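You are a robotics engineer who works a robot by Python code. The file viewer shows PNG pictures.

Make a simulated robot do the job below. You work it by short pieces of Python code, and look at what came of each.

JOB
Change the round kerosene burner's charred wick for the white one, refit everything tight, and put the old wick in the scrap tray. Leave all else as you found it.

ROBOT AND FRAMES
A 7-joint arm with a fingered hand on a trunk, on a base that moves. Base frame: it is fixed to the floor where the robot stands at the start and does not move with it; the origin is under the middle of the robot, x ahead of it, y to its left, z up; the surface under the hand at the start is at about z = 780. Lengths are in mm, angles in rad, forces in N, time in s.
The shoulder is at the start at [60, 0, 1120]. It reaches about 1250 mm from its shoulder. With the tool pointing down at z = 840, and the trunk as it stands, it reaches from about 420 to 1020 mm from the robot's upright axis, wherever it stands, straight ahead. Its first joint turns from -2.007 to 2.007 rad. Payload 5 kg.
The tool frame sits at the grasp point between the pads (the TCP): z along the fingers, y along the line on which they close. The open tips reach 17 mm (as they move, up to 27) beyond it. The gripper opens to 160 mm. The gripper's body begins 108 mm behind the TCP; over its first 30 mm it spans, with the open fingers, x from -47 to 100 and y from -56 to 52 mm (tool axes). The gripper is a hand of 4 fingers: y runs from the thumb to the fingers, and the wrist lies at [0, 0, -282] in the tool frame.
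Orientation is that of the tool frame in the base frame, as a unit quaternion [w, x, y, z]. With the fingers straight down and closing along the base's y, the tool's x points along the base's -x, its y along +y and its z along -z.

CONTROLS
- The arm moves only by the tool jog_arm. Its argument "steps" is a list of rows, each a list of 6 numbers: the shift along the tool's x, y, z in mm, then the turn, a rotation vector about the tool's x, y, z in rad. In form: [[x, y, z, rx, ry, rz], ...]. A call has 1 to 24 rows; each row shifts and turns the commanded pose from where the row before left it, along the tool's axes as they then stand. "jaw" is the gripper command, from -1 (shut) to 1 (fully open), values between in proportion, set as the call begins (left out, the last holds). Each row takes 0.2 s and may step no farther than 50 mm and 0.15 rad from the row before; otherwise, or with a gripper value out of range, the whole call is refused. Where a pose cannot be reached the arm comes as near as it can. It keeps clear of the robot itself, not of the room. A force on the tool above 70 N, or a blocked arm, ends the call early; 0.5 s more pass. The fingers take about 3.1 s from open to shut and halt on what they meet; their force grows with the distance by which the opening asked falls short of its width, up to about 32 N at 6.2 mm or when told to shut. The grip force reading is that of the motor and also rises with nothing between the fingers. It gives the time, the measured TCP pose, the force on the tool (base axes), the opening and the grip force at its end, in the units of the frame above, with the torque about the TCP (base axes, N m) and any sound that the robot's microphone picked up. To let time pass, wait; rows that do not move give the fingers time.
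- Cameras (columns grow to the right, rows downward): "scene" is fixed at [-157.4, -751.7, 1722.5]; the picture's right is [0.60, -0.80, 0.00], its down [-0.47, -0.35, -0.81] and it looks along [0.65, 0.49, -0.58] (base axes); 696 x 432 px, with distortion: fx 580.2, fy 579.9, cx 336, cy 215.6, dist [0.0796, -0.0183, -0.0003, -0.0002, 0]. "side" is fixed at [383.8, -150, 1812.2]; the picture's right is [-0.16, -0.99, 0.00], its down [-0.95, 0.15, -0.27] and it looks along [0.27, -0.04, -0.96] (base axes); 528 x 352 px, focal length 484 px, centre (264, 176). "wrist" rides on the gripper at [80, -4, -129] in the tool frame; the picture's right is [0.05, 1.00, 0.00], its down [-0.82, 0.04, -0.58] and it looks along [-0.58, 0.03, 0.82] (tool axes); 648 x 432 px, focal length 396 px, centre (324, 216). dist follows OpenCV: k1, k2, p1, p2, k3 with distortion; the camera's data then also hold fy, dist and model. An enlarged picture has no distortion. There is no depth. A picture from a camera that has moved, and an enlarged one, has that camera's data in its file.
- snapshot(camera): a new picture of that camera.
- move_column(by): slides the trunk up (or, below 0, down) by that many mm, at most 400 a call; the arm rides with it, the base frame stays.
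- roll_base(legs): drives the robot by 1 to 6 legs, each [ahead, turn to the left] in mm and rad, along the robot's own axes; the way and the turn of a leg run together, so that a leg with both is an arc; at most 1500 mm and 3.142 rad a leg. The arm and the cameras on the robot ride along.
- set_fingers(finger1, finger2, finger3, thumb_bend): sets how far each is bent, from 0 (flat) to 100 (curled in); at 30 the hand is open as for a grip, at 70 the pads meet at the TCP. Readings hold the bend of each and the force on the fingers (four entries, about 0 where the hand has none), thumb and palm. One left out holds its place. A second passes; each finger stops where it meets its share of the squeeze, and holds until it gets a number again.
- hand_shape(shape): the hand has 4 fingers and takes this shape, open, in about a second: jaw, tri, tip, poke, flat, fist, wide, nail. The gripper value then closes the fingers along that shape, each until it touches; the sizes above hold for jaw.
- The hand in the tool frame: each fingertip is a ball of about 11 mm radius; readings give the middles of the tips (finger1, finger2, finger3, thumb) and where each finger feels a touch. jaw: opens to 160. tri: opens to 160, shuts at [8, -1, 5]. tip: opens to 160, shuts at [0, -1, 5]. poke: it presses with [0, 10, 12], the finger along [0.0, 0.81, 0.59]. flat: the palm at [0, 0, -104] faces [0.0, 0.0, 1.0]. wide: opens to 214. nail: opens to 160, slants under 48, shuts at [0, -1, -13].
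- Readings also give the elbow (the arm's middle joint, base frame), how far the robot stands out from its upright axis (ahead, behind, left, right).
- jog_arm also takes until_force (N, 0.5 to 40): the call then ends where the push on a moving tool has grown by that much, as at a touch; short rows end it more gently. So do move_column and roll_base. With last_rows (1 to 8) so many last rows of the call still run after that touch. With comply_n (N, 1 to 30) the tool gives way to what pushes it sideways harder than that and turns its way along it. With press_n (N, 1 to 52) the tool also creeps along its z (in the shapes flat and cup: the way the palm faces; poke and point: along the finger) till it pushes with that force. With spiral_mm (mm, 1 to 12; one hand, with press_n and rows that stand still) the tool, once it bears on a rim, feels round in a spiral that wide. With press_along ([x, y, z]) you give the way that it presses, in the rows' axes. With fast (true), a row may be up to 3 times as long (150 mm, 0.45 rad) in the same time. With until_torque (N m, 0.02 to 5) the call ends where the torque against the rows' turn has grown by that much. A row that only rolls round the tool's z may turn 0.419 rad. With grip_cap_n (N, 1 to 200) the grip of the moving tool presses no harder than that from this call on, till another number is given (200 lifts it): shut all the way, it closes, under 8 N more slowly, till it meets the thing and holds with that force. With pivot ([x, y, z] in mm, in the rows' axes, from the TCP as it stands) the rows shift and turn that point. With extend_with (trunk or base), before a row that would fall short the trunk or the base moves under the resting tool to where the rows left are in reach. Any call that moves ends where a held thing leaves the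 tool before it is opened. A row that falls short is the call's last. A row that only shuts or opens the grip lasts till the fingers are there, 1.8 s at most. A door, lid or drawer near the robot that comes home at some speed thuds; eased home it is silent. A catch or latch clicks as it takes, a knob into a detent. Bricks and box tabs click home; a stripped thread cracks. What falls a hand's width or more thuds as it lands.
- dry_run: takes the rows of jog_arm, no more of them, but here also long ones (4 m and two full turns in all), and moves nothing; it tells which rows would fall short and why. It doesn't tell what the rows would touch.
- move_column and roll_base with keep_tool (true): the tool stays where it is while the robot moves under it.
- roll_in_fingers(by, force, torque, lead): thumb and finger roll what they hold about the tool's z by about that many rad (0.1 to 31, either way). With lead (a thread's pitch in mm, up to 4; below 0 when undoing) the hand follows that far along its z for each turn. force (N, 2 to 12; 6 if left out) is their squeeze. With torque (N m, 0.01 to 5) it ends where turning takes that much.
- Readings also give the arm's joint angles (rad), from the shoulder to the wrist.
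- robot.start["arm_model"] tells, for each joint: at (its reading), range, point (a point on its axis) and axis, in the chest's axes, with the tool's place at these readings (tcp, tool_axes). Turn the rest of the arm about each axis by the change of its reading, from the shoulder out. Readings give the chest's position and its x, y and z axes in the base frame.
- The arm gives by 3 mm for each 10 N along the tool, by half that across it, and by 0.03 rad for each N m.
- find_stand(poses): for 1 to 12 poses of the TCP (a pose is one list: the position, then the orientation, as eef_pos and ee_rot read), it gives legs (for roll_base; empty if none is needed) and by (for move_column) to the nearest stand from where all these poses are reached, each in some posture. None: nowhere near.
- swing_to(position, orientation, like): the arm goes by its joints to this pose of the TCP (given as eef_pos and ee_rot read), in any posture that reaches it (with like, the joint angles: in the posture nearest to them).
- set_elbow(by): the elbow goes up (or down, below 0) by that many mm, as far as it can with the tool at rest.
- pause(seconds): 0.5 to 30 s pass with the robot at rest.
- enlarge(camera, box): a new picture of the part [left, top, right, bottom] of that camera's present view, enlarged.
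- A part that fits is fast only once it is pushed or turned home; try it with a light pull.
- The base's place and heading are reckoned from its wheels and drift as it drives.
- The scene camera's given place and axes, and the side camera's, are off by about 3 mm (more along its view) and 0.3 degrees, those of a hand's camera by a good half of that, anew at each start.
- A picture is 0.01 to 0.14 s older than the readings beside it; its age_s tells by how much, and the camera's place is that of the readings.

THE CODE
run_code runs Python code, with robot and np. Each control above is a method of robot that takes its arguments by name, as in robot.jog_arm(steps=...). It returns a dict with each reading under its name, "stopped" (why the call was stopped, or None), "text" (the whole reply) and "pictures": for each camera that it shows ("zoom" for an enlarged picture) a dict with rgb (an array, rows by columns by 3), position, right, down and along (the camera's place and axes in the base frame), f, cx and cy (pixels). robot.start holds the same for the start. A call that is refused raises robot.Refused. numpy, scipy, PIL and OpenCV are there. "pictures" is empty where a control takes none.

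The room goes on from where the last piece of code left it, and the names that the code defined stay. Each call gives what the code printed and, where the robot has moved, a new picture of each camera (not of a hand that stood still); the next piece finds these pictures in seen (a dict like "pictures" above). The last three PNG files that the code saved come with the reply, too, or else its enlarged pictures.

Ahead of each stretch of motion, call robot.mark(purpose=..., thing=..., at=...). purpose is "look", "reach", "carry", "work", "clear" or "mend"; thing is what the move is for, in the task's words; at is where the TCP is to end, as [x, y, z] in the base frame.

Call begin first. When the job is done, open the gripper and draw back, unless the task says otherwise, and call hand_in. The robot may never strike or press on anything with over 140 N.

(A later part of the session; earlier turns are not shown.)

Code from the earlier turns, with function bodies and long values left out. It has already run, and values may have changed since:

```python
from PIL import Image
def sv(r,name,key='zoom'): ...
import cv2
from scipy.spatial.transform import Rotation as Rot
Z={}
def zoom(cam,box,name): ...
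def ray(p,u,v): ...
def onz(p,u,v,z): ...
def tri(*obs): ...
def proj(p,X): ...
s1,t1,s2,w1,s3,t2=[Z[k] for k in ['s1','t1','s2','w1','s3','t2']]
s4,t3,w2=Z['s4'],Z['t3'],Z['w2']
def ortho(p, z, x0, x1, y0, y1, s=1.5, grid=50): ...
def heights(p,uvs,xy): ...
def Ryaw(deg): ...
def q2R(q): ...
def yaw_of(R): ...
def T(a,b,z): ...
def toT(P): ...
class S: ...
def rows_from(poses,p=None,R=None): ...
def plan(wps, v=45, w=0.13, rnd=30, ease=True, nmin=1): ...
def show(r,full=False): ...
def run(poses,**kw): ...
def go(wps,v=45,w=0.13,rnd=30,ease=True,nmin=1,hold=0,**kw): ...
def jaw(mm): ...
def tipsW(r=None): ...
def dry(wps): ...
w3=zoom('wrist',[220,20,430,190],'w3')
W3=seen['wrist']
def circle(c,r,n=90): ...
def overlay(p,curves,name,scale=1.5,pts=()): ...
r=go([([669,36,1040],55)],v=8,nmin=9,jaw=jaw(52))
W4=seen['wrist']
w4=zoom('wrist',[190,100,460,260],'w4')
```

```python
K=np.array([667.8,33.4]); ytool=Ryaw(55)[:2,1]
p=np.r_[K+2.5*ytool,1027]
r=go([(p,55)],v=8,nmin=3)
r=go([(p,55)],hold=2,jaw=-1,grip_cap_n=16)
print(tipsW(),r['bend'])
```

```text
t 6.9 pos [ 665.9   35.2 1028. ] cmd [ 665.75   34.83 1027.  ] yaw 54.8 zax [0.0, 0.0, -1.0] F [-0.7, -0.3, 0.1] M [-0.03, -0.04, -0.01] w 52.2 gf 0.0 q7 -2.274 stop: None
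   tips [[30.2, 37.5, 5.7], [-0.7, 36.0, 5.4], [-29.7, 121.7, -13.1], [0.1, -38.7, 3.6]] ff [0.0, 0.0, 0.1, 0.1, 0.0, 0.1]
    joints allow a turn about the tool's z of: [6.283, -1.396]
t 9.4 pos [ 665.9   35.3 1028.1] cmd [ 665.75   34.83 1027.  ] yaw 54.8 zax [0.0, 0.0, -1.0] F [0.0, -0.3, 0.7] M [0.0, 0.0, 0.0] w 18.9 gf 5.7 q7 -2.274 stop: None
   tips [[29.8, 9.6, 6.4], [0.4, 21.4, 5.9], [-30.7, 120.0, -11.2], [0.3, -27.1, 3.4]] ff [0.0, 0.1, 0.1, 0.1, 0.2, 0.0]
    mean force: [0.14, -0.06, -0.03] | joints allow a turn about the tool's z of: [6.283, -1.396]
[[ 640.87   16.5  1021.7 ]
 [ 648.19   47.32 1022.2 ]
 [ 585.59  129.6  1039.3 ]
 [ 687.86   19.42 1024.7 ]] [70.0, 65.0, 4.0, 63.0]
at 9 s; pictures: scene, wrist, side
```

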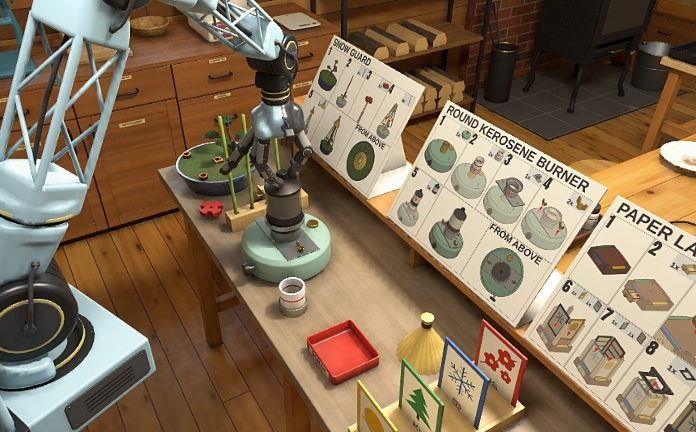

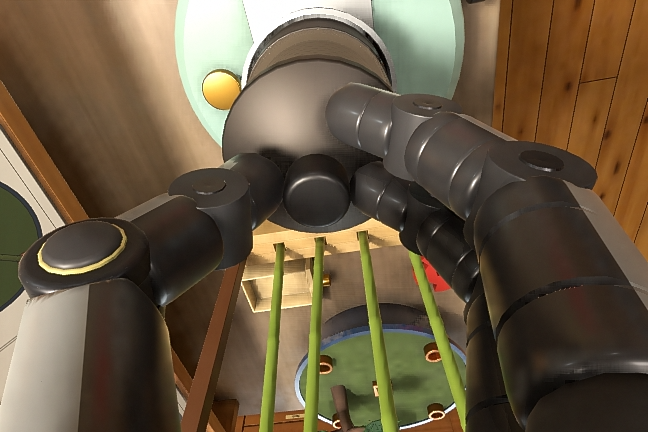

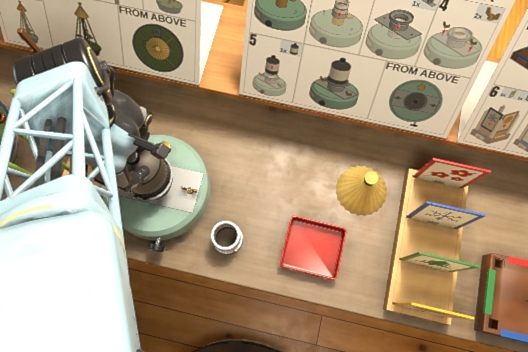

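```python
r=show(robot.pause(seconds=0.8),True)
w5=zoom('wrist',[220,110,420,250],'w5')
```

```text
t 10.2 pos [ 665.9   35.2 1027.9] cmd [ 665.75   34.83 1027.  ] yaw 54.8 zax [0.0, 0.0, -1.0] F [0.3, -1.1, 0.1] M [0.03, 0.05, -0.02] w 17.4 gf 16.1 q7 -2.274 stop: None
   tips [[30.5, -0.3, 1.8], [0.4, 21.4, 5.9], [-30.6, 117.4, -9.3], [1.0, -22.0, 3.0]] ff [0.0, 9.2, 0.0, 0.1, 9.6, 0.0]
    mean force: [0.73, -0.32, 0.28] | touch: [-, [0.4, 12.5, 6.0], -, [-0.2, -11.6, 2.7]]
time: 10.2
eef_pos: [665.9, 35.2, 1027.9]
ee_rot: [0.0, -0.46, 0.888, 0.0]
wrist_force: [0.3, -1.1, 0.1]
mean force: [0.73, -0.32, 0.28]
moment: [0.03, 0.05, -0.02]
grip_width: 17.4
grasp_force: 16.1
shape: tri
bend: [74.0, 65.0, 8.0, 64.0]
finger forces: [0.0, 9.2, 0.0, 0.1, 9.6, 0.0]
fingertips: [[30.5, -0.3, 1.8], [0.4, 21.4, 5.9], [-30.6, 117.4, -9.3], [1.0, -22.0, 3.0]]
touch: [-, [0.4, 12.5, 6.0], -, [-0.2, -11.6, 2.7]]
joint angles: [0.304, 0.408, 0.45, 1.883, -0.223, 0.899, -2.274]
elbow: [291.3, -51.4, 1562.3]
trunk travel left (down, up): [-475.0, 515.0]
robot x, y, heading: [-0.7, 1.0, 0.001]
stands out: [739.0, 310.0, 350.0, 350.0]
chest position: [-0.9, -0.5, 1120.0]
chest axes: [[1.0, 0.0, -0.0001], [0.0, 1.0, 0.0], [0.0001, 0.0, 1.0]]
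at 10 s; pictures: scene, wrist, side, w5.png
```

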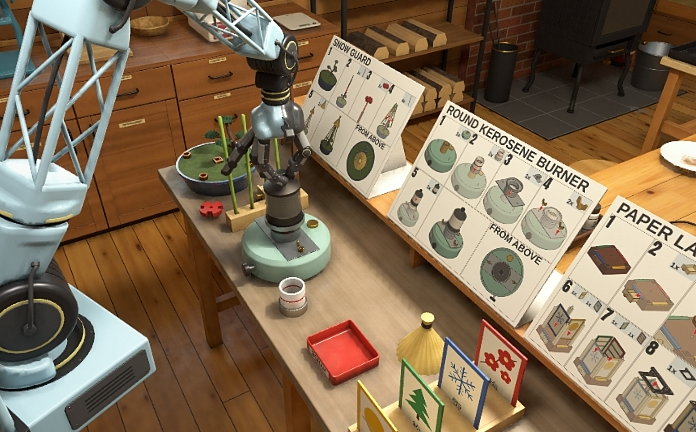

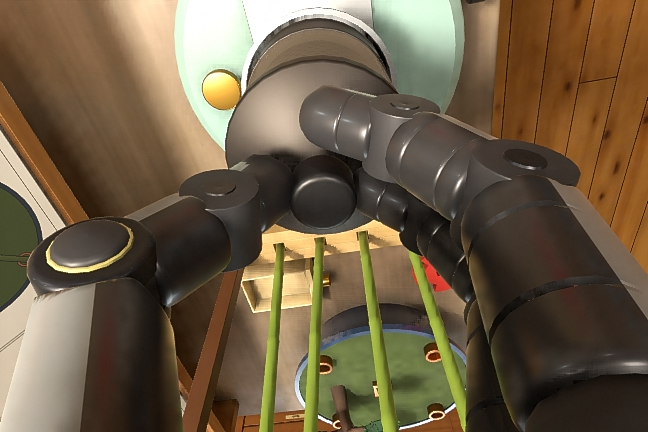

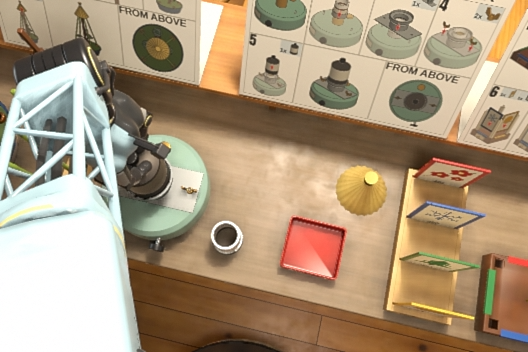

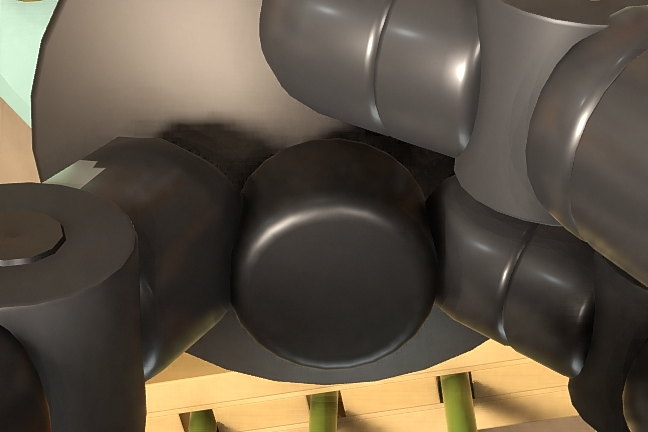

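```python
robot.mark(purpose='carry',thing='chimney',at=T(135,-125,918).tolist())
chim_grasp=dict(p=S.p.copy(),meas=S.last['eef_pos'])
r=go([(S.p+[0,0,65],55)],v=6,hold=2,until_force=12)
```

```text
t 13.7 pos [ 666.    35.6 1092.2] cmd [ 665.75   34.83 1092.  ] yaw 54.8 zax [0.0, 0.0, -1.0] F [-0.2, -0.1, -3.3] M [-0.03, 0.02, -0.04] w 14.9 gf 15.8 q7 -2.309 stop: None
   tips [[30.3, -2.4, 0.8], [0.2, 21.1, 6.7], [-29.5, 95.7, 3.7], [-0.2, -21.2, 2.7]] ff [0.0, 10.3, 0.1, 0.0, 10.0, 0.0]
    mean force: [-0.02, 0.04, -3.43] | touch: [-, [0.7, 13.9, 6.3], -, [-0.8, -11.0, 4.3]] | joints allow a turn about the tool's z of: [6.283, -1.396]
at 14 s; pictures: scene, wrist, side
```

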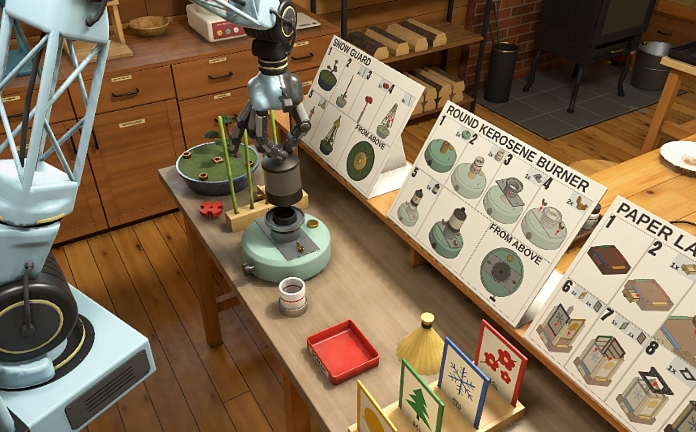

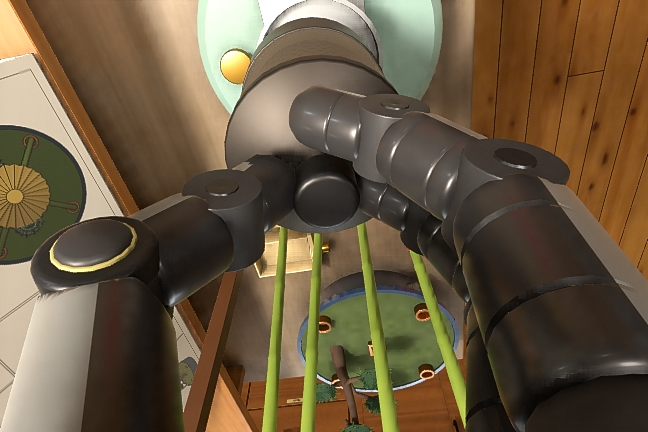

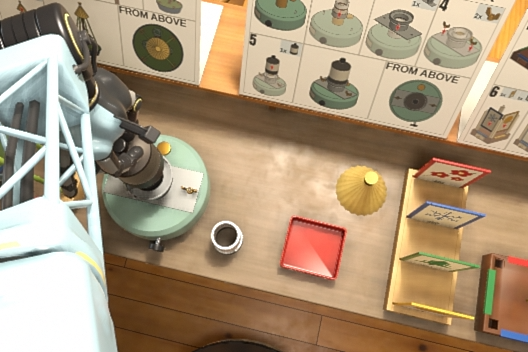

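```python
k4=zoom('scene',[240,150,330,255],'k4'); k5=zoom('scene',[255,195,325,255],'k5')
k6=zoom('side',[95,100,215,220],'k6')
```

```text
at 14 s; pictures: k4.png, k5.png, k6.png
```

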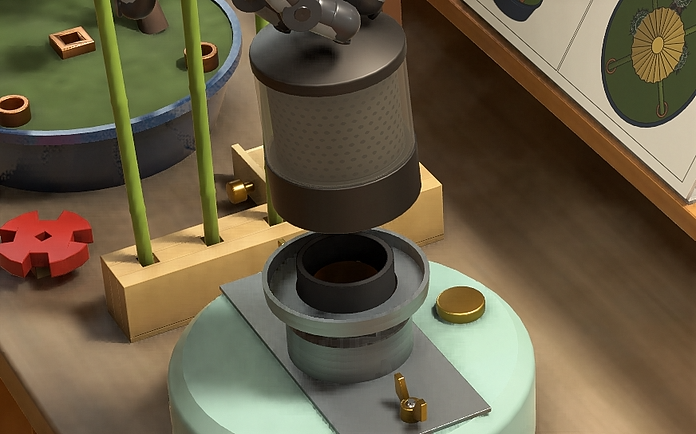

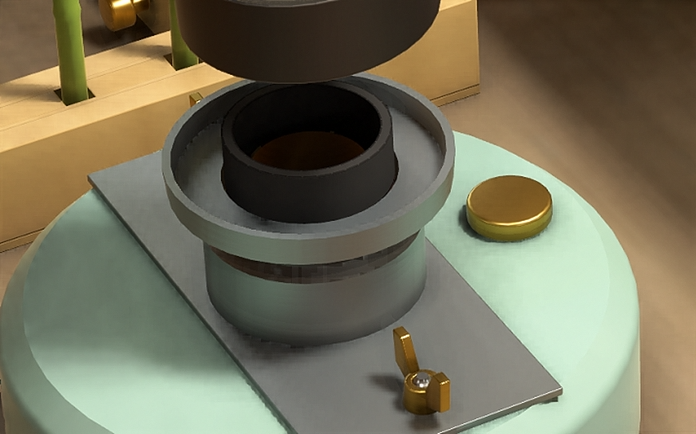

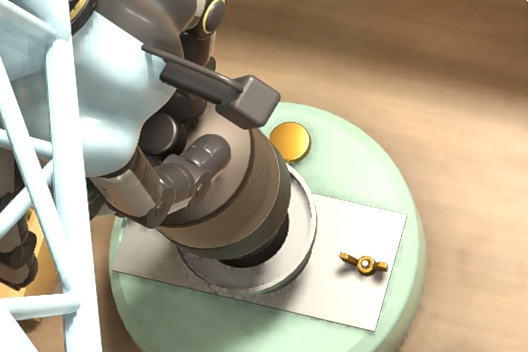

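```python
from scipy.optimize import least_squares
def camof(p):
    pos=np.array(p['position'])
    if np.linalg.norm(pos-[-157.4,-751.7,1722.5])<5: return 0
    if np.linalg.norm(pos-[383.8,-150,1812.2])<5: return 1
    return 2
CAL=np.zeros((3,6))
def cal(p,CALx=None):
    c=(CAL if CALx is None else CALx)[camof(p)]
    M=np.stack([p['right'],p['down'],p['along']],1); M2=M@Rot.from_rotvec(c[3:]).as_matrix()
    q=dict(p); q['position']=np.array(p['position'])+M@c[:3]; q['right'],q['down'],q['along']=M2.T
    return q
OBS={
 'c1':[(s1,498,225),(t1,405,116),(w1,93,171),(k5,562,391),(k6,406,213)],
 'c2':[(s1,335,285),(t1,372,237),(k6,374,330)],
 'c3':[(s1,164,73),(t1,99,175),(w1,533,175),(k5,87,176),(k6,113,269),(w2,210,88)],
 'studA':[(s1,400,216),(t1,362,167.5),(Z['n1'],332,232),(k5,421.5,378),(k6,365.5,264)],
 'knob':[(Z['k'],300,91),(w1,219,368),(w3,328,293),(w4,319,215)],
 'cap':[(k5,509,201),(k6,289,140),(w3,96,113),(W4,226,81.5)],
 'wick':[(Z['k3'],321.5,121),(t2,102,136)],
 'h1':[(s4,301,354),(w2,352,113),(W3,404,201)],
 'h2':[(s4,340,341),(w2,309,183),(W3,363,206)],
 'tr1':[(s3,430,183),(t2,322,72)],'tr2':[(s3,530,301),(t2,498,114)],
}
KNOWN={}
def ba():
    global CAL,PT
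    names=list(OBS); X0=np.array([tri(*OBS[n])[0] for n in names])
    sig=np.array([[2.5,2.5,4,.004,.004,.004]]*2+[[1.3,1.3,2,.0025,.0025,.0025]])
    def res(x):
        c=x[:18].reshape(3,6); X=x[18:].reshape(-1,3); out=[(c/sig).ravel()]
        for n,P in zip(names,X):
            for p,u,v in OBS[n]:
                o,d=ray(cal(p,c),u,v); e=(P-o)-d*((P-o)@d); out.append(e/(1.5 if n[0] in 'ht' else 0.6))
            if n in KNOWN: out.append((P-KNOWN[n][0])/KNOWN[n][1])
        return np.concatenate(out)
    s=least_squares(res,np.r_[np.zeros(18),X0.ravel()],loss='soft_l1',x_scale=np.r_[sig.ravel(),np.ones(X0.size)])
    CAL=s.x[:18].reshape(3,6); PT=dict(zip(names,s.x[18:].reshape(-1,3)))
    print(np.c_[CAL[:,:3],np.degrees(CAL[:,3:])])
    for n in names: print(n,PT[n],tri(*[(cal(p),u,v) for p,u,v in OBS[n]])[1])
ba()
cc=np.array([668.3,33.5])
overlay(cal(k4),[circle([*cc,853],37),circle([*cc,905],48),circle([*cc,896],48),circle([*cc,918],28),circle([*cc,962],44),circle([*cc,853],106)],'ov')
overlay(cal(Z['k3']),[circle([*PT['wick'][:2],z],r) for z,r in [(780,31),(800,31),(PT['wick'][2],28)]],'ov2')
```

```text
[[-1.51  0.56 -0.59 -0.04 -0.23 -0.27]
 [ 0.28  0.72 -0.32 -0.2  -0.01 -0.14]
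 [-0.19  0.78  0.92  0.02 -0.    0.05]]
c1 [673.1  -69.58 853.57] [0.57, 0.09, 0.36, 0.2, 0.65]
c2 [594.08 -37.8  853.52] [0.2, 0.36, 0.21]
c3 [664.03 136.55 854.73] [0.17, 0.44, 0.06, 0.1, 0.54, 0.34]
studA [639.04 -38.47 865.25] [0.12, 0.16, 0.78, 0.08, 0.73]
knob [ 667.88   33.96 1032.74] [0.54, 0.47, 0.29, 0.29]
cap [738.14   5.52 859.3 ] [0.3, 0.2, 0.42, 0.71]
wick [538.96 -98.02 848.97] [0.45, 0.45]
h1 [682.6  221.34 828.42] [0.63, 0.9, 1.33]
h2 [725.11 204.42 828.54] [0.15, 0.12, 0.11]
tr1 [ 563.07 -239.1   813.31] [0.33, 0.33]
tr2 [ 519.67 -344.34  814.75] [0.19, 0.19]
at 14 s; pictures: ov.png, ov2.png
```

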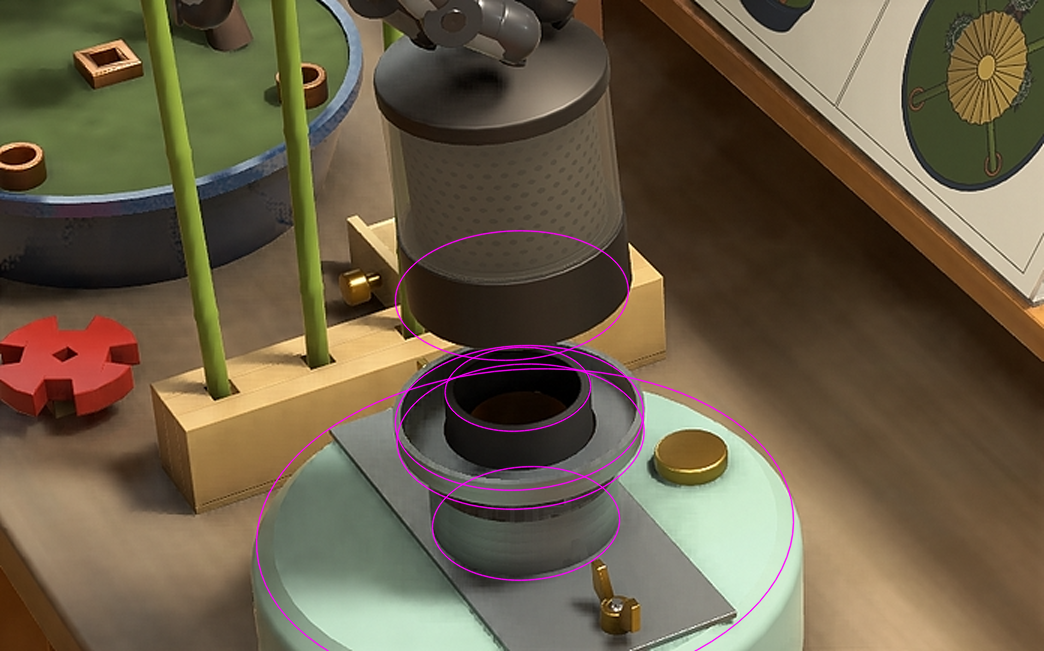

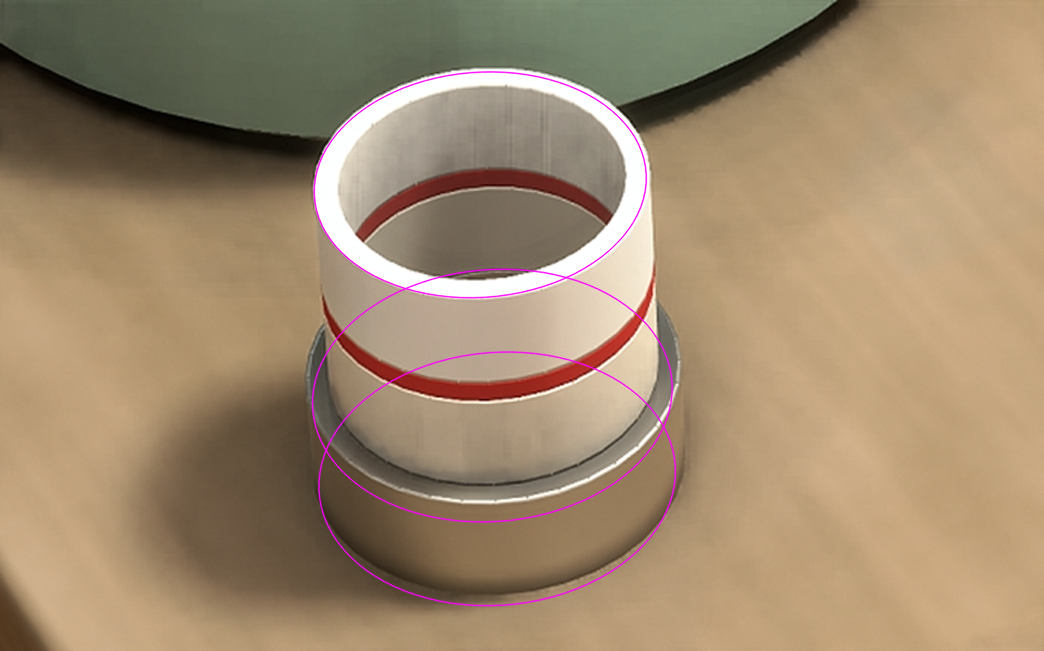

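```python
a=zoom('scene',[370,85,490,235],'a'); b=zoom('side',[180,0,340,135],'b')
```

```text
at 14 s; pictures: a.png, b.png
```

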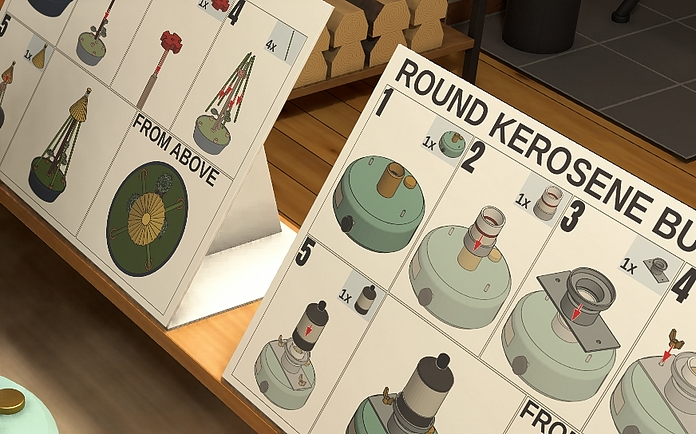

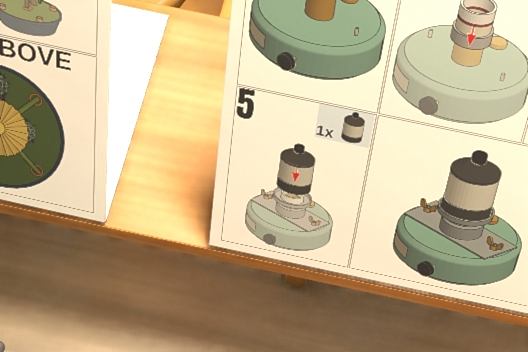

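```python
def ctri(*obs): return tri(*[(cal(p),u,v) for p,u,v in obs])
def conz(p,u,v,z): return onz(cal(p),u,v,z)
C0=np.array([668.5,33.5]); TA=np.radians(-21.9)
Xt=np.array([np.cos(TA),np.sin(TA)]); Yt=np.array([-np.sin(TA),np.cos(TA)])
for u,v in [((223,375),(209,245)),((305,250),(246,104)),((165,327),(104,221)),((347,224),(286,61))]:
    X,e=ctri((a,*u),(b,*v)); print(X,toT(X),e)
```

```text
[ 807.19 -166.08  919.4 ] [ 203.12 -133.45] [0.93, 0.93]
[ 857.09 -204.43 1029.24] [ 263.72 -150.42] [0.27, 0.27]
[839.45 -87.39 917.9 ] [203.7  -48.41] [0.44, 0.44]
[ 867.06 -233.84 1059.03] [ 283.95 -173.98] [0.18, 0.18]
at 14 s; pictures: none, as the robot has not moved
```

```python
PC=T(130,-128,0)
robot.mark(purpose='carry',thing='chimney',at=[PC[0],PC[1],908])
r=go([(PC+[0,0,1050],25),(PC+[0,0,922],25)],v=26,rnd=40,hold=2)
k=zoom('scene',[290,180,400,290],'k')
```

```text
t 17.1 pos [ 742.1 -132.1  922.6] cmd [ 741.38 -133.75  922.  ] yaw 25.1 zax [0.0, 0.0, -1.0] F [-0.8, 0.7, -3.4] M [0.0, -0.03, 0.04] w 13.7 gf 15.9 q7 -2.025 stop: None
   tips [[30.3, -2.4, 0.8], [-0.3, 20.9, 6.4], [-30.0, 94.7, 4.0], [0.0, -22.5, 3.8]] ff [0.1, 10.2, 0.0, 0.0, 10.2, 0.1]
    mean force: [-0.04, -0.02, -3.88] | touch: [-, [0.2, 12.4, 6.7], -, [-0.2, -11.6, 4.0]] | joints allow a turn about the tool's z of: [5.934, -1.571]
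at 17 s; pictures: scene, wrist, side, k.png
```

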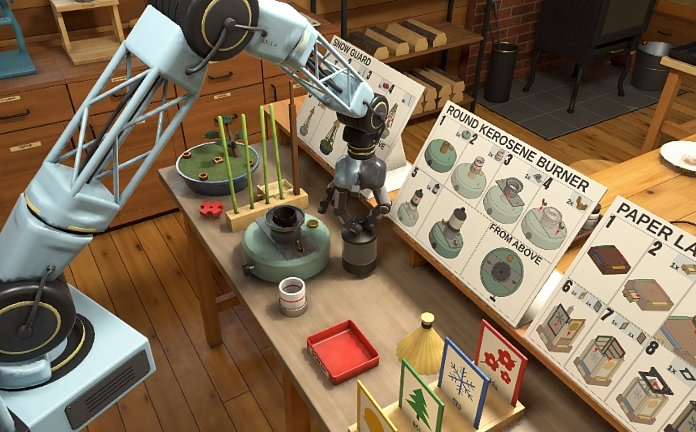

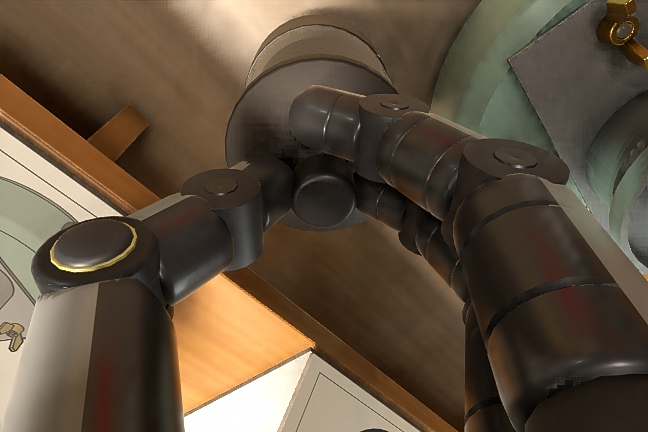

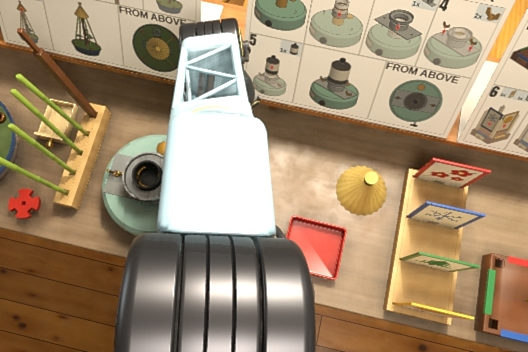

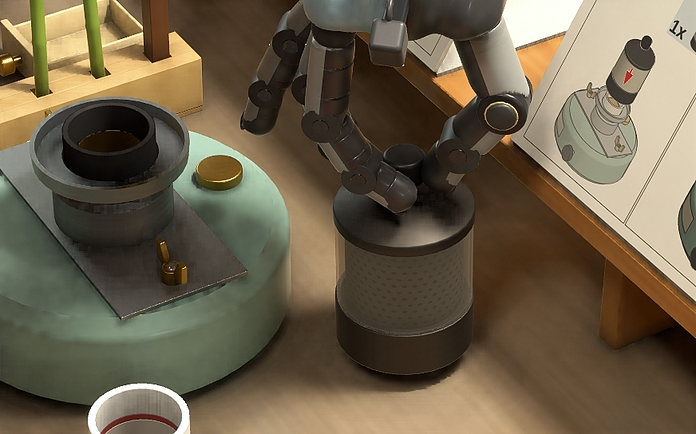

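```python
r=go([(PC+[0,0,900],25)],v=2.5,ease=False,until_force=2.5)
```

```text
t 19.0 pos [ 741.7 -133.4  908.8] cmd [ 741.7 -133.4  908.8] yaw 25.1 zax [-0.002, -0.0, -1.0] F [-0.3, -0.2, -3.3] M [0.0, -0.02, 0.0] w 13.8 gf 16.2 q7 -2.021 stop: stopped in row 7: the force on the tool changed by as much as was asked; the commanded pose now lies on the row's line, as far along as the tool got
   tips [[30.3, -2.4, 0.8], [-0.2, 20.8, 6.1], [-30.0, 93.9, 4.1], [-0.3, -23.5, 3.7]] ff [0.0, 11.7, 0.0, 0.1, 11.8, 0.0]
    touch: [-, [-0.1, 12.3, 6.4], -, [-0.4, -12.9, 3.6]] | joints allow a turn about the tool's z of: [5.934, -1.571] | stopped in row 7: the force on the tool changed by as much as was asked; the commanded pose now lies on the row's line, as far along as the tool got
at 19 s; pictures: scene, wrist, side
```

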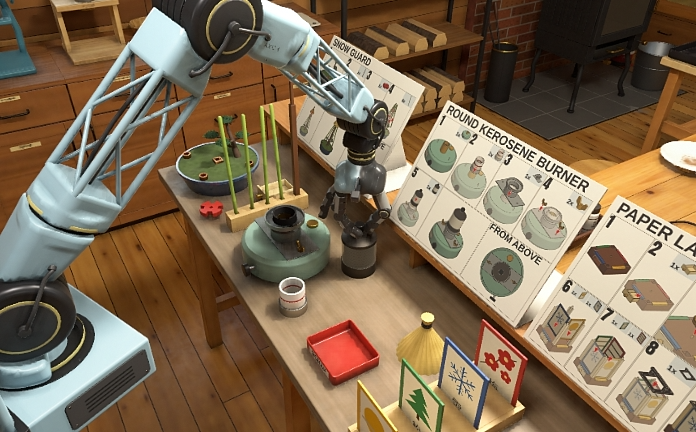

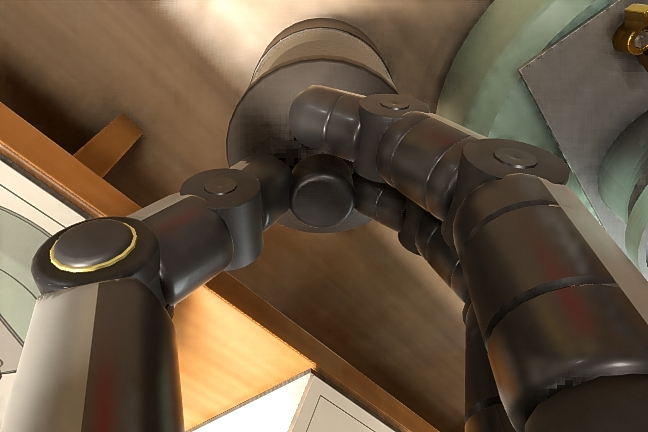

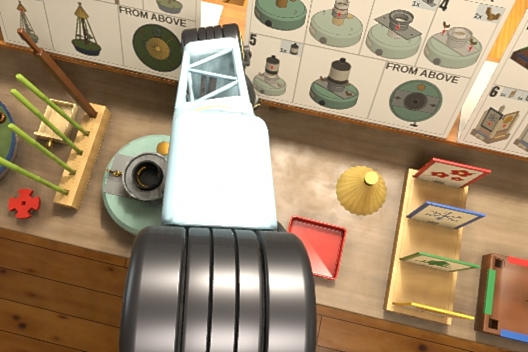

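```python
r=go([(np.r_[PC[:2],907.3],25)],v=2)
chim_park=dict(p=S.p.copy(),meas=r['eef_pos'])
robot.mark(purpose='clear',thing='chimney',at=[PC[0],PC[1],960])
r=go([(S.p,25)],jaw=jaw(52))
NA=np.array([639.0,-38.5])
robot.mark(purpose='reach',thing='near wing nut',at=[NA[0],NA[1],875])
if r['grip_width']>35:
    r=go([(np.r_[PC[:2],965],25),(np.r_[NA,950],68)],v=30,rnd=25)
    r=show(robot.hand_shape(shape='tip'))
```

```text
t 19.8 pos [ 741.7 -133.1  908.6] cmd [ 741.38 -133.75  907.3 ] yaw 25.1 zax [0.0, 0.0, -1.0] F [-0.7, 1.0, -2.1] M [0.01, 0.02, 0.02] w 13.9 gf 16.2 q7 -2.021 stop: None
   tips [[30.3, -2.4, 0.8], [-0.2, 20.8, 6.1], [-30.0, 93.9, 4.1], [-0.3, -23.5, 3.7]] ff [0.1, 12.0, 0.0, 0.0, 11.5, 0.1]
    touch: [-, [-0.3, 12.7, 6.1], -, [-1.0, -13.0, 4.4]] | joints allow a turn about the tool's z of: [5.934, -1.571]
t 21.7 pos [ 742.  -133.7  907.6] cmd [ 741.38 -133.75  907.3 ] yaw 25.1 zax [0.0, 0.0, -1.0] F [-0.4, -0.3, -0.9] M [0.02, 0.01, 0.02] w 51.7 gf 0.1 q7 -2.021 stop: None
   tips [[30.3, 35.8, 6.2], [0.2, 37.3, 5.5], [-29.9, 122.5, -13.6], [0.6, -39.0, 3.8]] ff [0.1, 0.0, 0.0, 0.1, 0.0, 0.1]
    mean force: [-0.07, 0.11, 0.19] | joints allow a turn about the tool's z of: [5.934, -1.571]
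t 24.2 pos [638.4 -39.1 950.1] cmd [639.  -38.5 950. ] yaw 68.1 zax [0.003, -0.001, -1.0] F [-0.7, -0.7, 0.2] M [0.05, 0.02, 0.01] w 51.6 gf 0.0 q7 -2.529 stop: None
   tips [[30.3, 35.8, 6.2], [0.2, 37.3, 5.5], [-30.5, 125.5, -15.3], [0.6, -39.0, 3.8]] ff [0.0, 0.1, 0.0, 0.0, 0.0, 0.0]
    joints allow a turn about the tool's z of: [6.283, -1.047]
t 25.1 pos [638.4 -39.1 950.3] cmd [639.  -38.5 950. ] yaw 68.0 zax [0.004, 0.001, -1.0] F [0.6, 0.2, 0.1] M [0.0, 0.01, 0.0] w 160.0 gf 0.1 q7 -2.529 stop: None
   tips [[30.1, 122.8, -11.8], [0.0, 89.3, 7.1], [-30.5, 125.5, -15.3], [-0.5, -90.5, 6.0]] ff [0.0, 0.0, 0.0, 0.0, 0.0, 0.0]
at 25 s; pictures: scene, wrist, side
```

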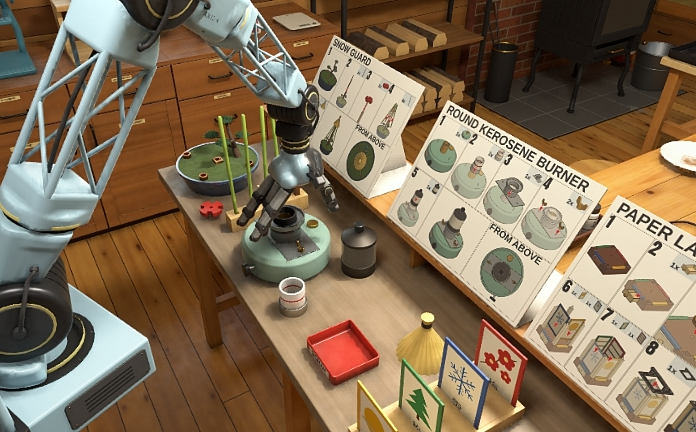

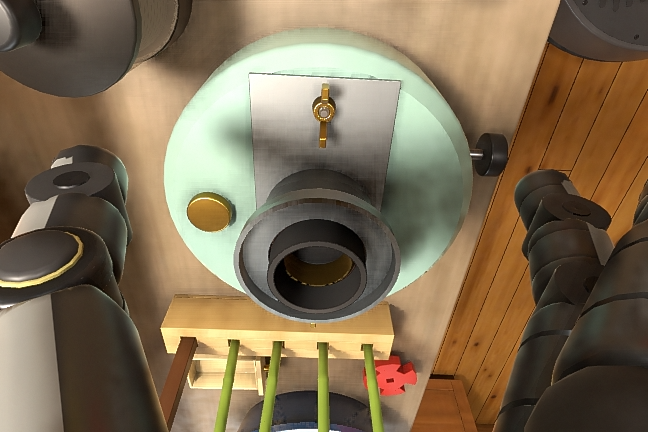

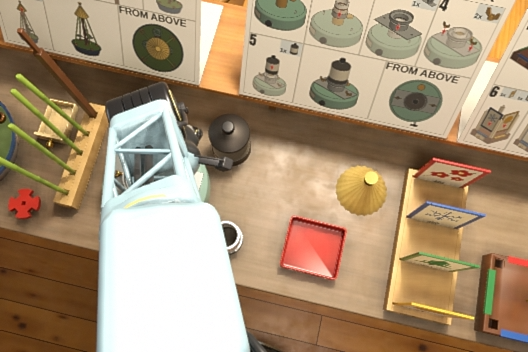

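```python
W6=seen['wrist']
n3=zoom('wrist',[270,76,378,152],'n3'); n4=zoom('scene',[283,234,319,258],'n4'); w6=zoom('wrist',[170,60,470,330],'w6')
```

```text
at 25 s; pictures: n3.png, n4.png, w6.png
```

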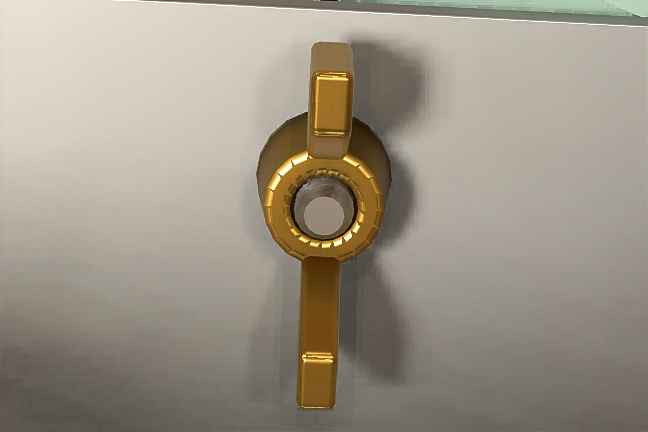

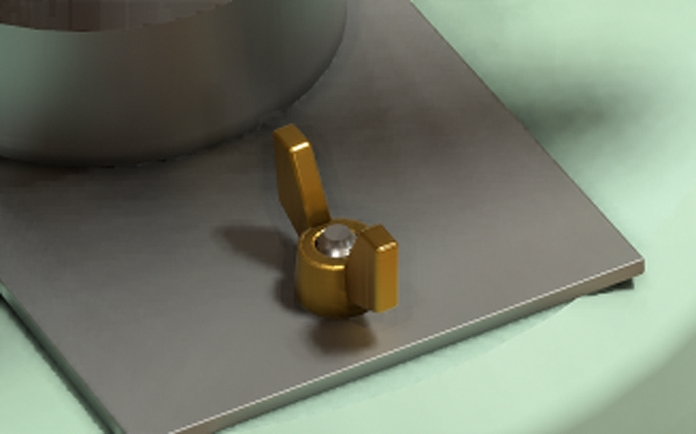

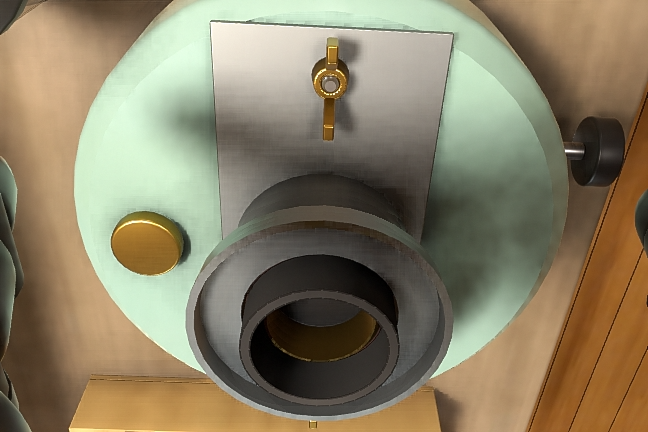

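```python
n1,n2=Z['n1'],Z['n2']
OBS['studA']=[(t1,362,167.5),(n1,332,232),(n4,336.5,234),(k6,365.5,264),(n3,323.5,215.5)]
OBS['c1']+=[(w6,210.5,20.5),(n4,643,261)]; OBS['c2']+=[(w6,454,32.5)]
OBS['cap']+=[(w6,145,248)]
OBS['wingin']=[(n3,317,384),(n4,291,136),(n1,459,324)]
OBS['wingout']=[(n3,331,103),(n4,380,237),(n1,136,184)]
OBS['hubA']=[(n3,324.5,208),(n4,335,245),(n1,340,226)]
ba()
def mmpx(p,X): return (np.array(X)-p['position'])@p['along']/p['f']
print(mmpx(n3,PT['hubA']),mmpx(n4,PT['hubA']))
print(np.linalg.norm(PT['wingin']-PT['wingout']))
for uv in [(284,257),(284,248)]: print(conz(n2,*uv,PT['studA'][2]),conz(n2,*uv,PT['hubA'][2]))
a_,b_=conz(n2,155,235,PT['wingin'][2]),conz(n2,413,346,PT['wingin'][2]); print(a_,b_,(a_+b_)/2,np.degrees(np.arctan2(*(b_-a_)[1::-1])))
print(np.degrees(np.arctan2(*(PT['wingin']-PT['wingout'])[1::-1])))
```

```text
[[-2.1   0.41  1.56 -0.11 -0.26  0.09]
 [ 0.31  1.03 -0.9  -0.35  0.    0.06]
 [-0.79 -0.26 -1.02  0.04  0.01  0.31]]
c1 [670.08 -69.57 854.47] [0.58, 0.28, 0.31, 0.32, 0.86, 0.85, 0.34]
c2 [591.22 -37.69 855.  ] [0.18, 0.38, 0.32, 0.3]
c3 [662.07 136.4  855.76] [0.26, 0.54, 0.13, 0.08, 0.47, 0.39]
studA [636.43 -38.31 866.6 ] [0.22, 0.66, 0.33, 0.84, 0.42]
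knob [ 667.18   32.94 1032.32] [0.85, 1.07, 0.31, 0.82]
cap [735.76   4.81 860.01] [1.13, 0.81, 1.15, 2.04, 1.4]
wick [536.18 -97.56 850.23] [0.48, 0.48]
h1 [681.77 221.49 828.45] [0.17, 1.16, 1.01]
h2 [724.42 204.5  828.15] [0.7, 0.43, 1.0]
tr1 [ 559.54 -238.39  814.37] [0.49, 0.49]
tr2 [ 515.77 -343.29  815.93] [0.03, 0.03]
wingin [641.97 -25.33 875.53] [0.29, 0.27, 0.11]
wingout [631.61 -51.06 875.38] [0.4, 0.36, 0.13]
hubA [636.68 -38.06 864.55] [0.33, 0.23, 0.37]
0.09787679416718291 0.14867232485042062
27.734829172535274
[695.75 105.26 866.6 ] [696.6  105.32 864.55]
[694.82 105.21 866.6 ] [695.66 105.27 864.55]
[690.4   92.54 875.53] [700.63 118.04 875.53] [695.51 105.29 875.53] 68.13266265797249
68.06893869948182
at 25 s; pictures: none, as the robot has not moved
```

```python
NA=np.array([636.8,-38.2])
robot.mark(purpose='reach',thing='near wing nut',at=[NA[0],NA[1],873])
r=go([(np.r_[NA,888],68)],v=7,nmin=12,hold=2,jaw=jaw(28))
n5=zoom('wrist',[240,110,400,220],'n5')
```

```text
t 28.4 pos [637.  -38.4 889.9] cmd [636.8 -38.2 888. ] yaw 68.0 zax [0.004, 0.001, -1.0] F [-0.5, -0.7, 0.5] M [-0.02, 0.01, 0.03] w 29.6 gf 0.0 q7 -2.47 stop: None
   tips [[29.2, 124.2, -13.8], [-0.3, 23.1, 6.4], [-29.7, 124.2, -13.7], [-0.6, -26.6, 3.1]] ff [0.1, 0.0, 0.0, 0.0, 0.0, 0.1]
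    mean force: [-0.39, 0.14, -0.07] | joints allow a turn about the tool's z of: [6.283, -1.222]
at 28 s; pictures: scene, wrist, side, n5.png
```

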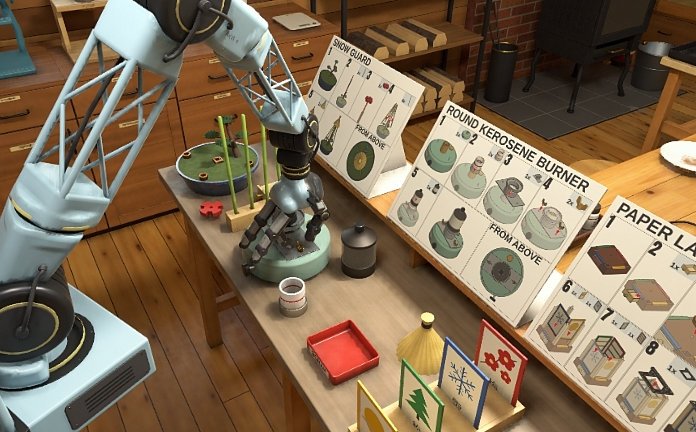

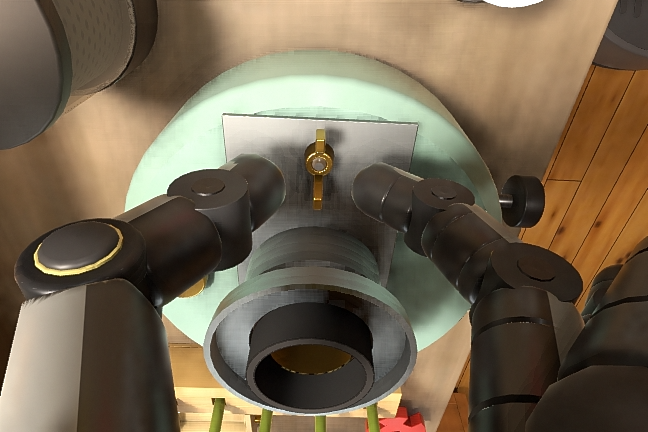

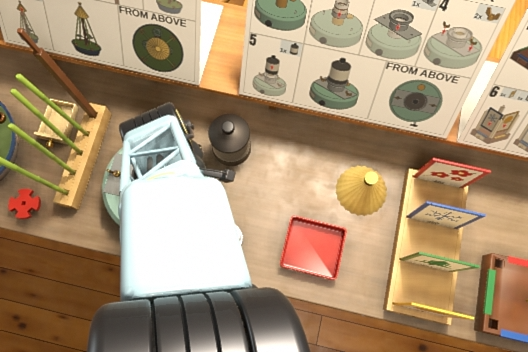

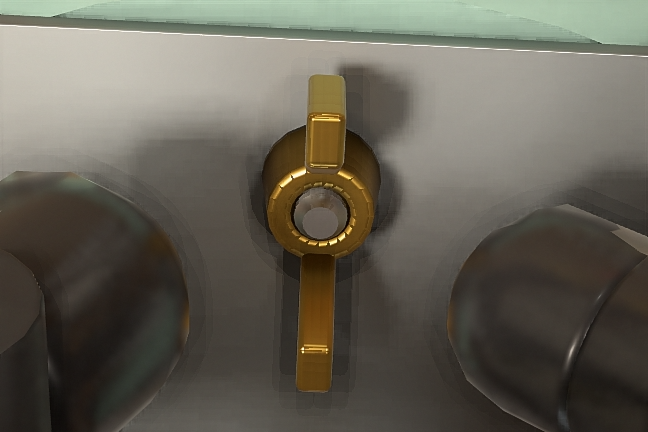

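```python
W7=seen['wrist']
def intool(X,r=None):
    r=r or S.last; return (np.array(X)-np.array(r['eef_pos']))@q2R(r['ee_rot'])
for z in [864.5,866.5]:
    X=conz(n5,320,222,z); X2=onz(n5,320,222,z); print(z,X,intool(X),X2,intool(X2))
print(ctri((n5,320,222),(n3,323.5,215.5),(n1,332,232),(n4,336.5,234)))
def sphere(p,c,r):
    d=np.array(c)-p['position']; d/=np.linalg.norm(d); e1=np.cross(d,[0,0,1.]); e1/=np.linalg.norm(e1); e2=np.cross(d,e1)
    a=np.linspace(0,2*np.pi,60); return np.array(c)+r*(np.outer(np.cos(a),e1)+np.outer(np.sin(a),e2))
n6=zoom('wrist',[190,100,470,290],'n6'); tw=tipsW()
overlay(cal(n6),[sphere(n6,tw[1],11),sphere(n6,tw[3],11)],'ov',pts=[tw[1],tw[3]])
n7=zoom('scene',[262,200,337,270],'n7')
overlay(cal(n7),[sphere(n7,tw[1],11),sphere(n7,tw[3],11),sphere(n7,tw[0],11)],'ov2',pts=[tw[1],tw[3],PT['studA']])
# plate width as a range check
for z in [852,854,856]: print(z,np.linalg.norm(conz(W7,222.7,113.8,z)-conz(W7,419,122.5,z)),np.linalg.norm(conz(w6,210.5,20.5,z)-conz(w6,454,32.5,z)))
```

```text
864.5 [639.12 -37.93 864.5 ] [-1.17 -1.69 25.41] [638.7  -37.17 864.5 ] [-1.72 -1.02 25.41]
866.5 [638.74 -38.93 866.5 ] [-0.11 -1.72 23.41] [638.32 -38.17 866.5 ] [-0.65 -1.04 23.41]
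(array([637.44, -38.24, 866.13]), [1.46, 0.99, 0.32, 0.35])
852 85.2813028746101 85.54805230759821
854 84.24747242149878 84.79358978551058
856 83.21364196838736 84.03912726342314
at 28 s; pictures: ov.png, n7.png, ov2.png
```

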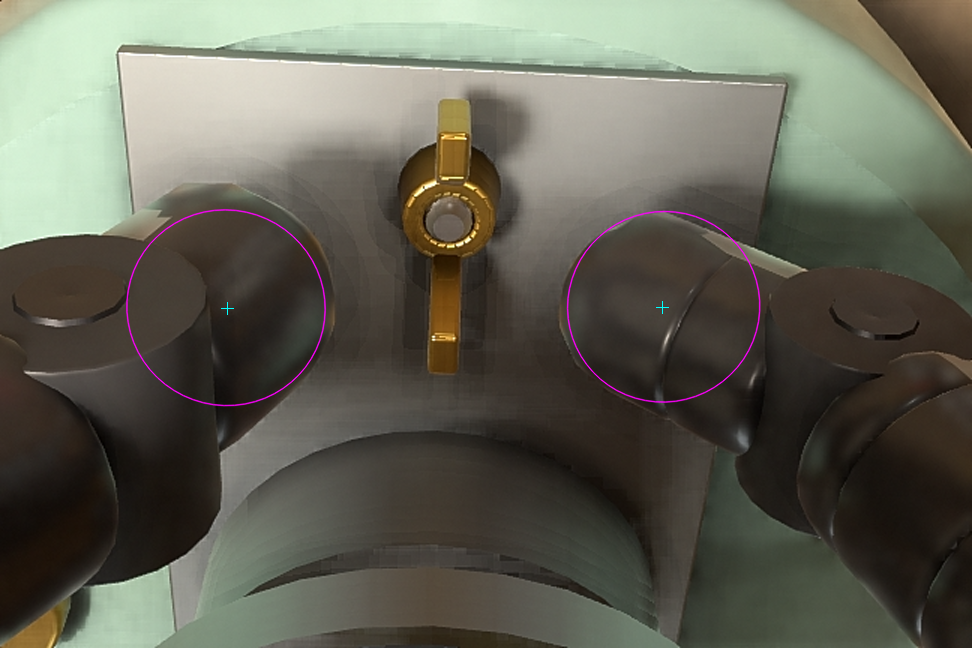

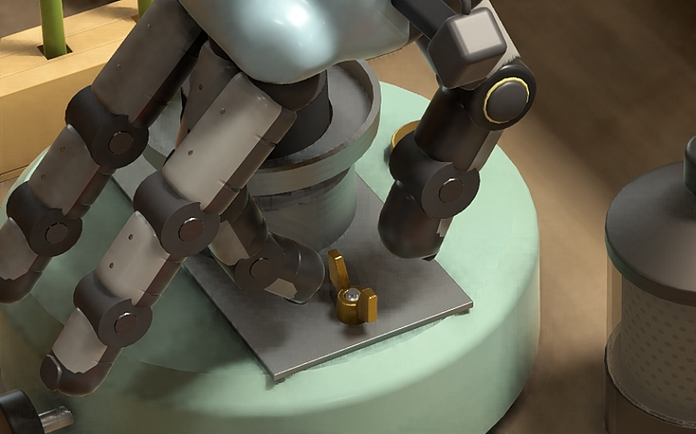

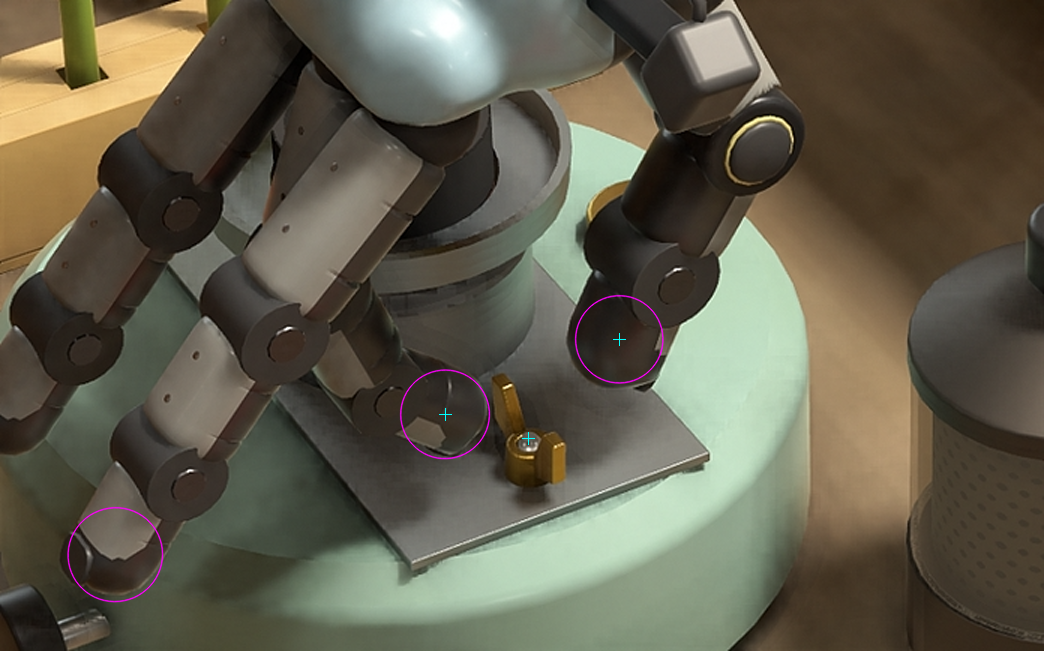

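```python
NA=np.array([637.5,-38.0])
r=go([(np.r_[NA,866],68)],v=2.0,ease=False,until_force=2.0)
n5=zoom('wrist',[240,130,400,240],'n5')
```

```text
t 31.2 pos [637.6 -37.  871.7] cmd [637.6 -37.  871.7] yaw 68.0 zax [0.004, 0.001, -1.0] F [-0.2, -1.0, 0.1] M [0.0, -0.02, -0.04] w 28.3 gf 0.0 q7 -2.45 stop: stopped in row 12: the force on the tool changed by as much as was asked; the commanded pose now lies on the row's line, as far along as the tool got
   tips [[30.2, 124.7, -14.7], [-0.6, 23.1, 6.3], [-29.2, 125.2, -14.4], [-0.6, -25.9, 3.8]] ff [0.1, 0.1, 0.0, 0.1, 0.7, 0.0]
    touch: [-, -, -, [0.9, -30.2, 19.8]] | joints allow a turn about the tool's z of: [6.283, -1.222] | stopped in row 12: the force on the tool changed by as much as was asked; the commanded pose now lies on the row's line, as far along as the tool got
at 31 s; pictures: scene, wrist, side, n5.png
```

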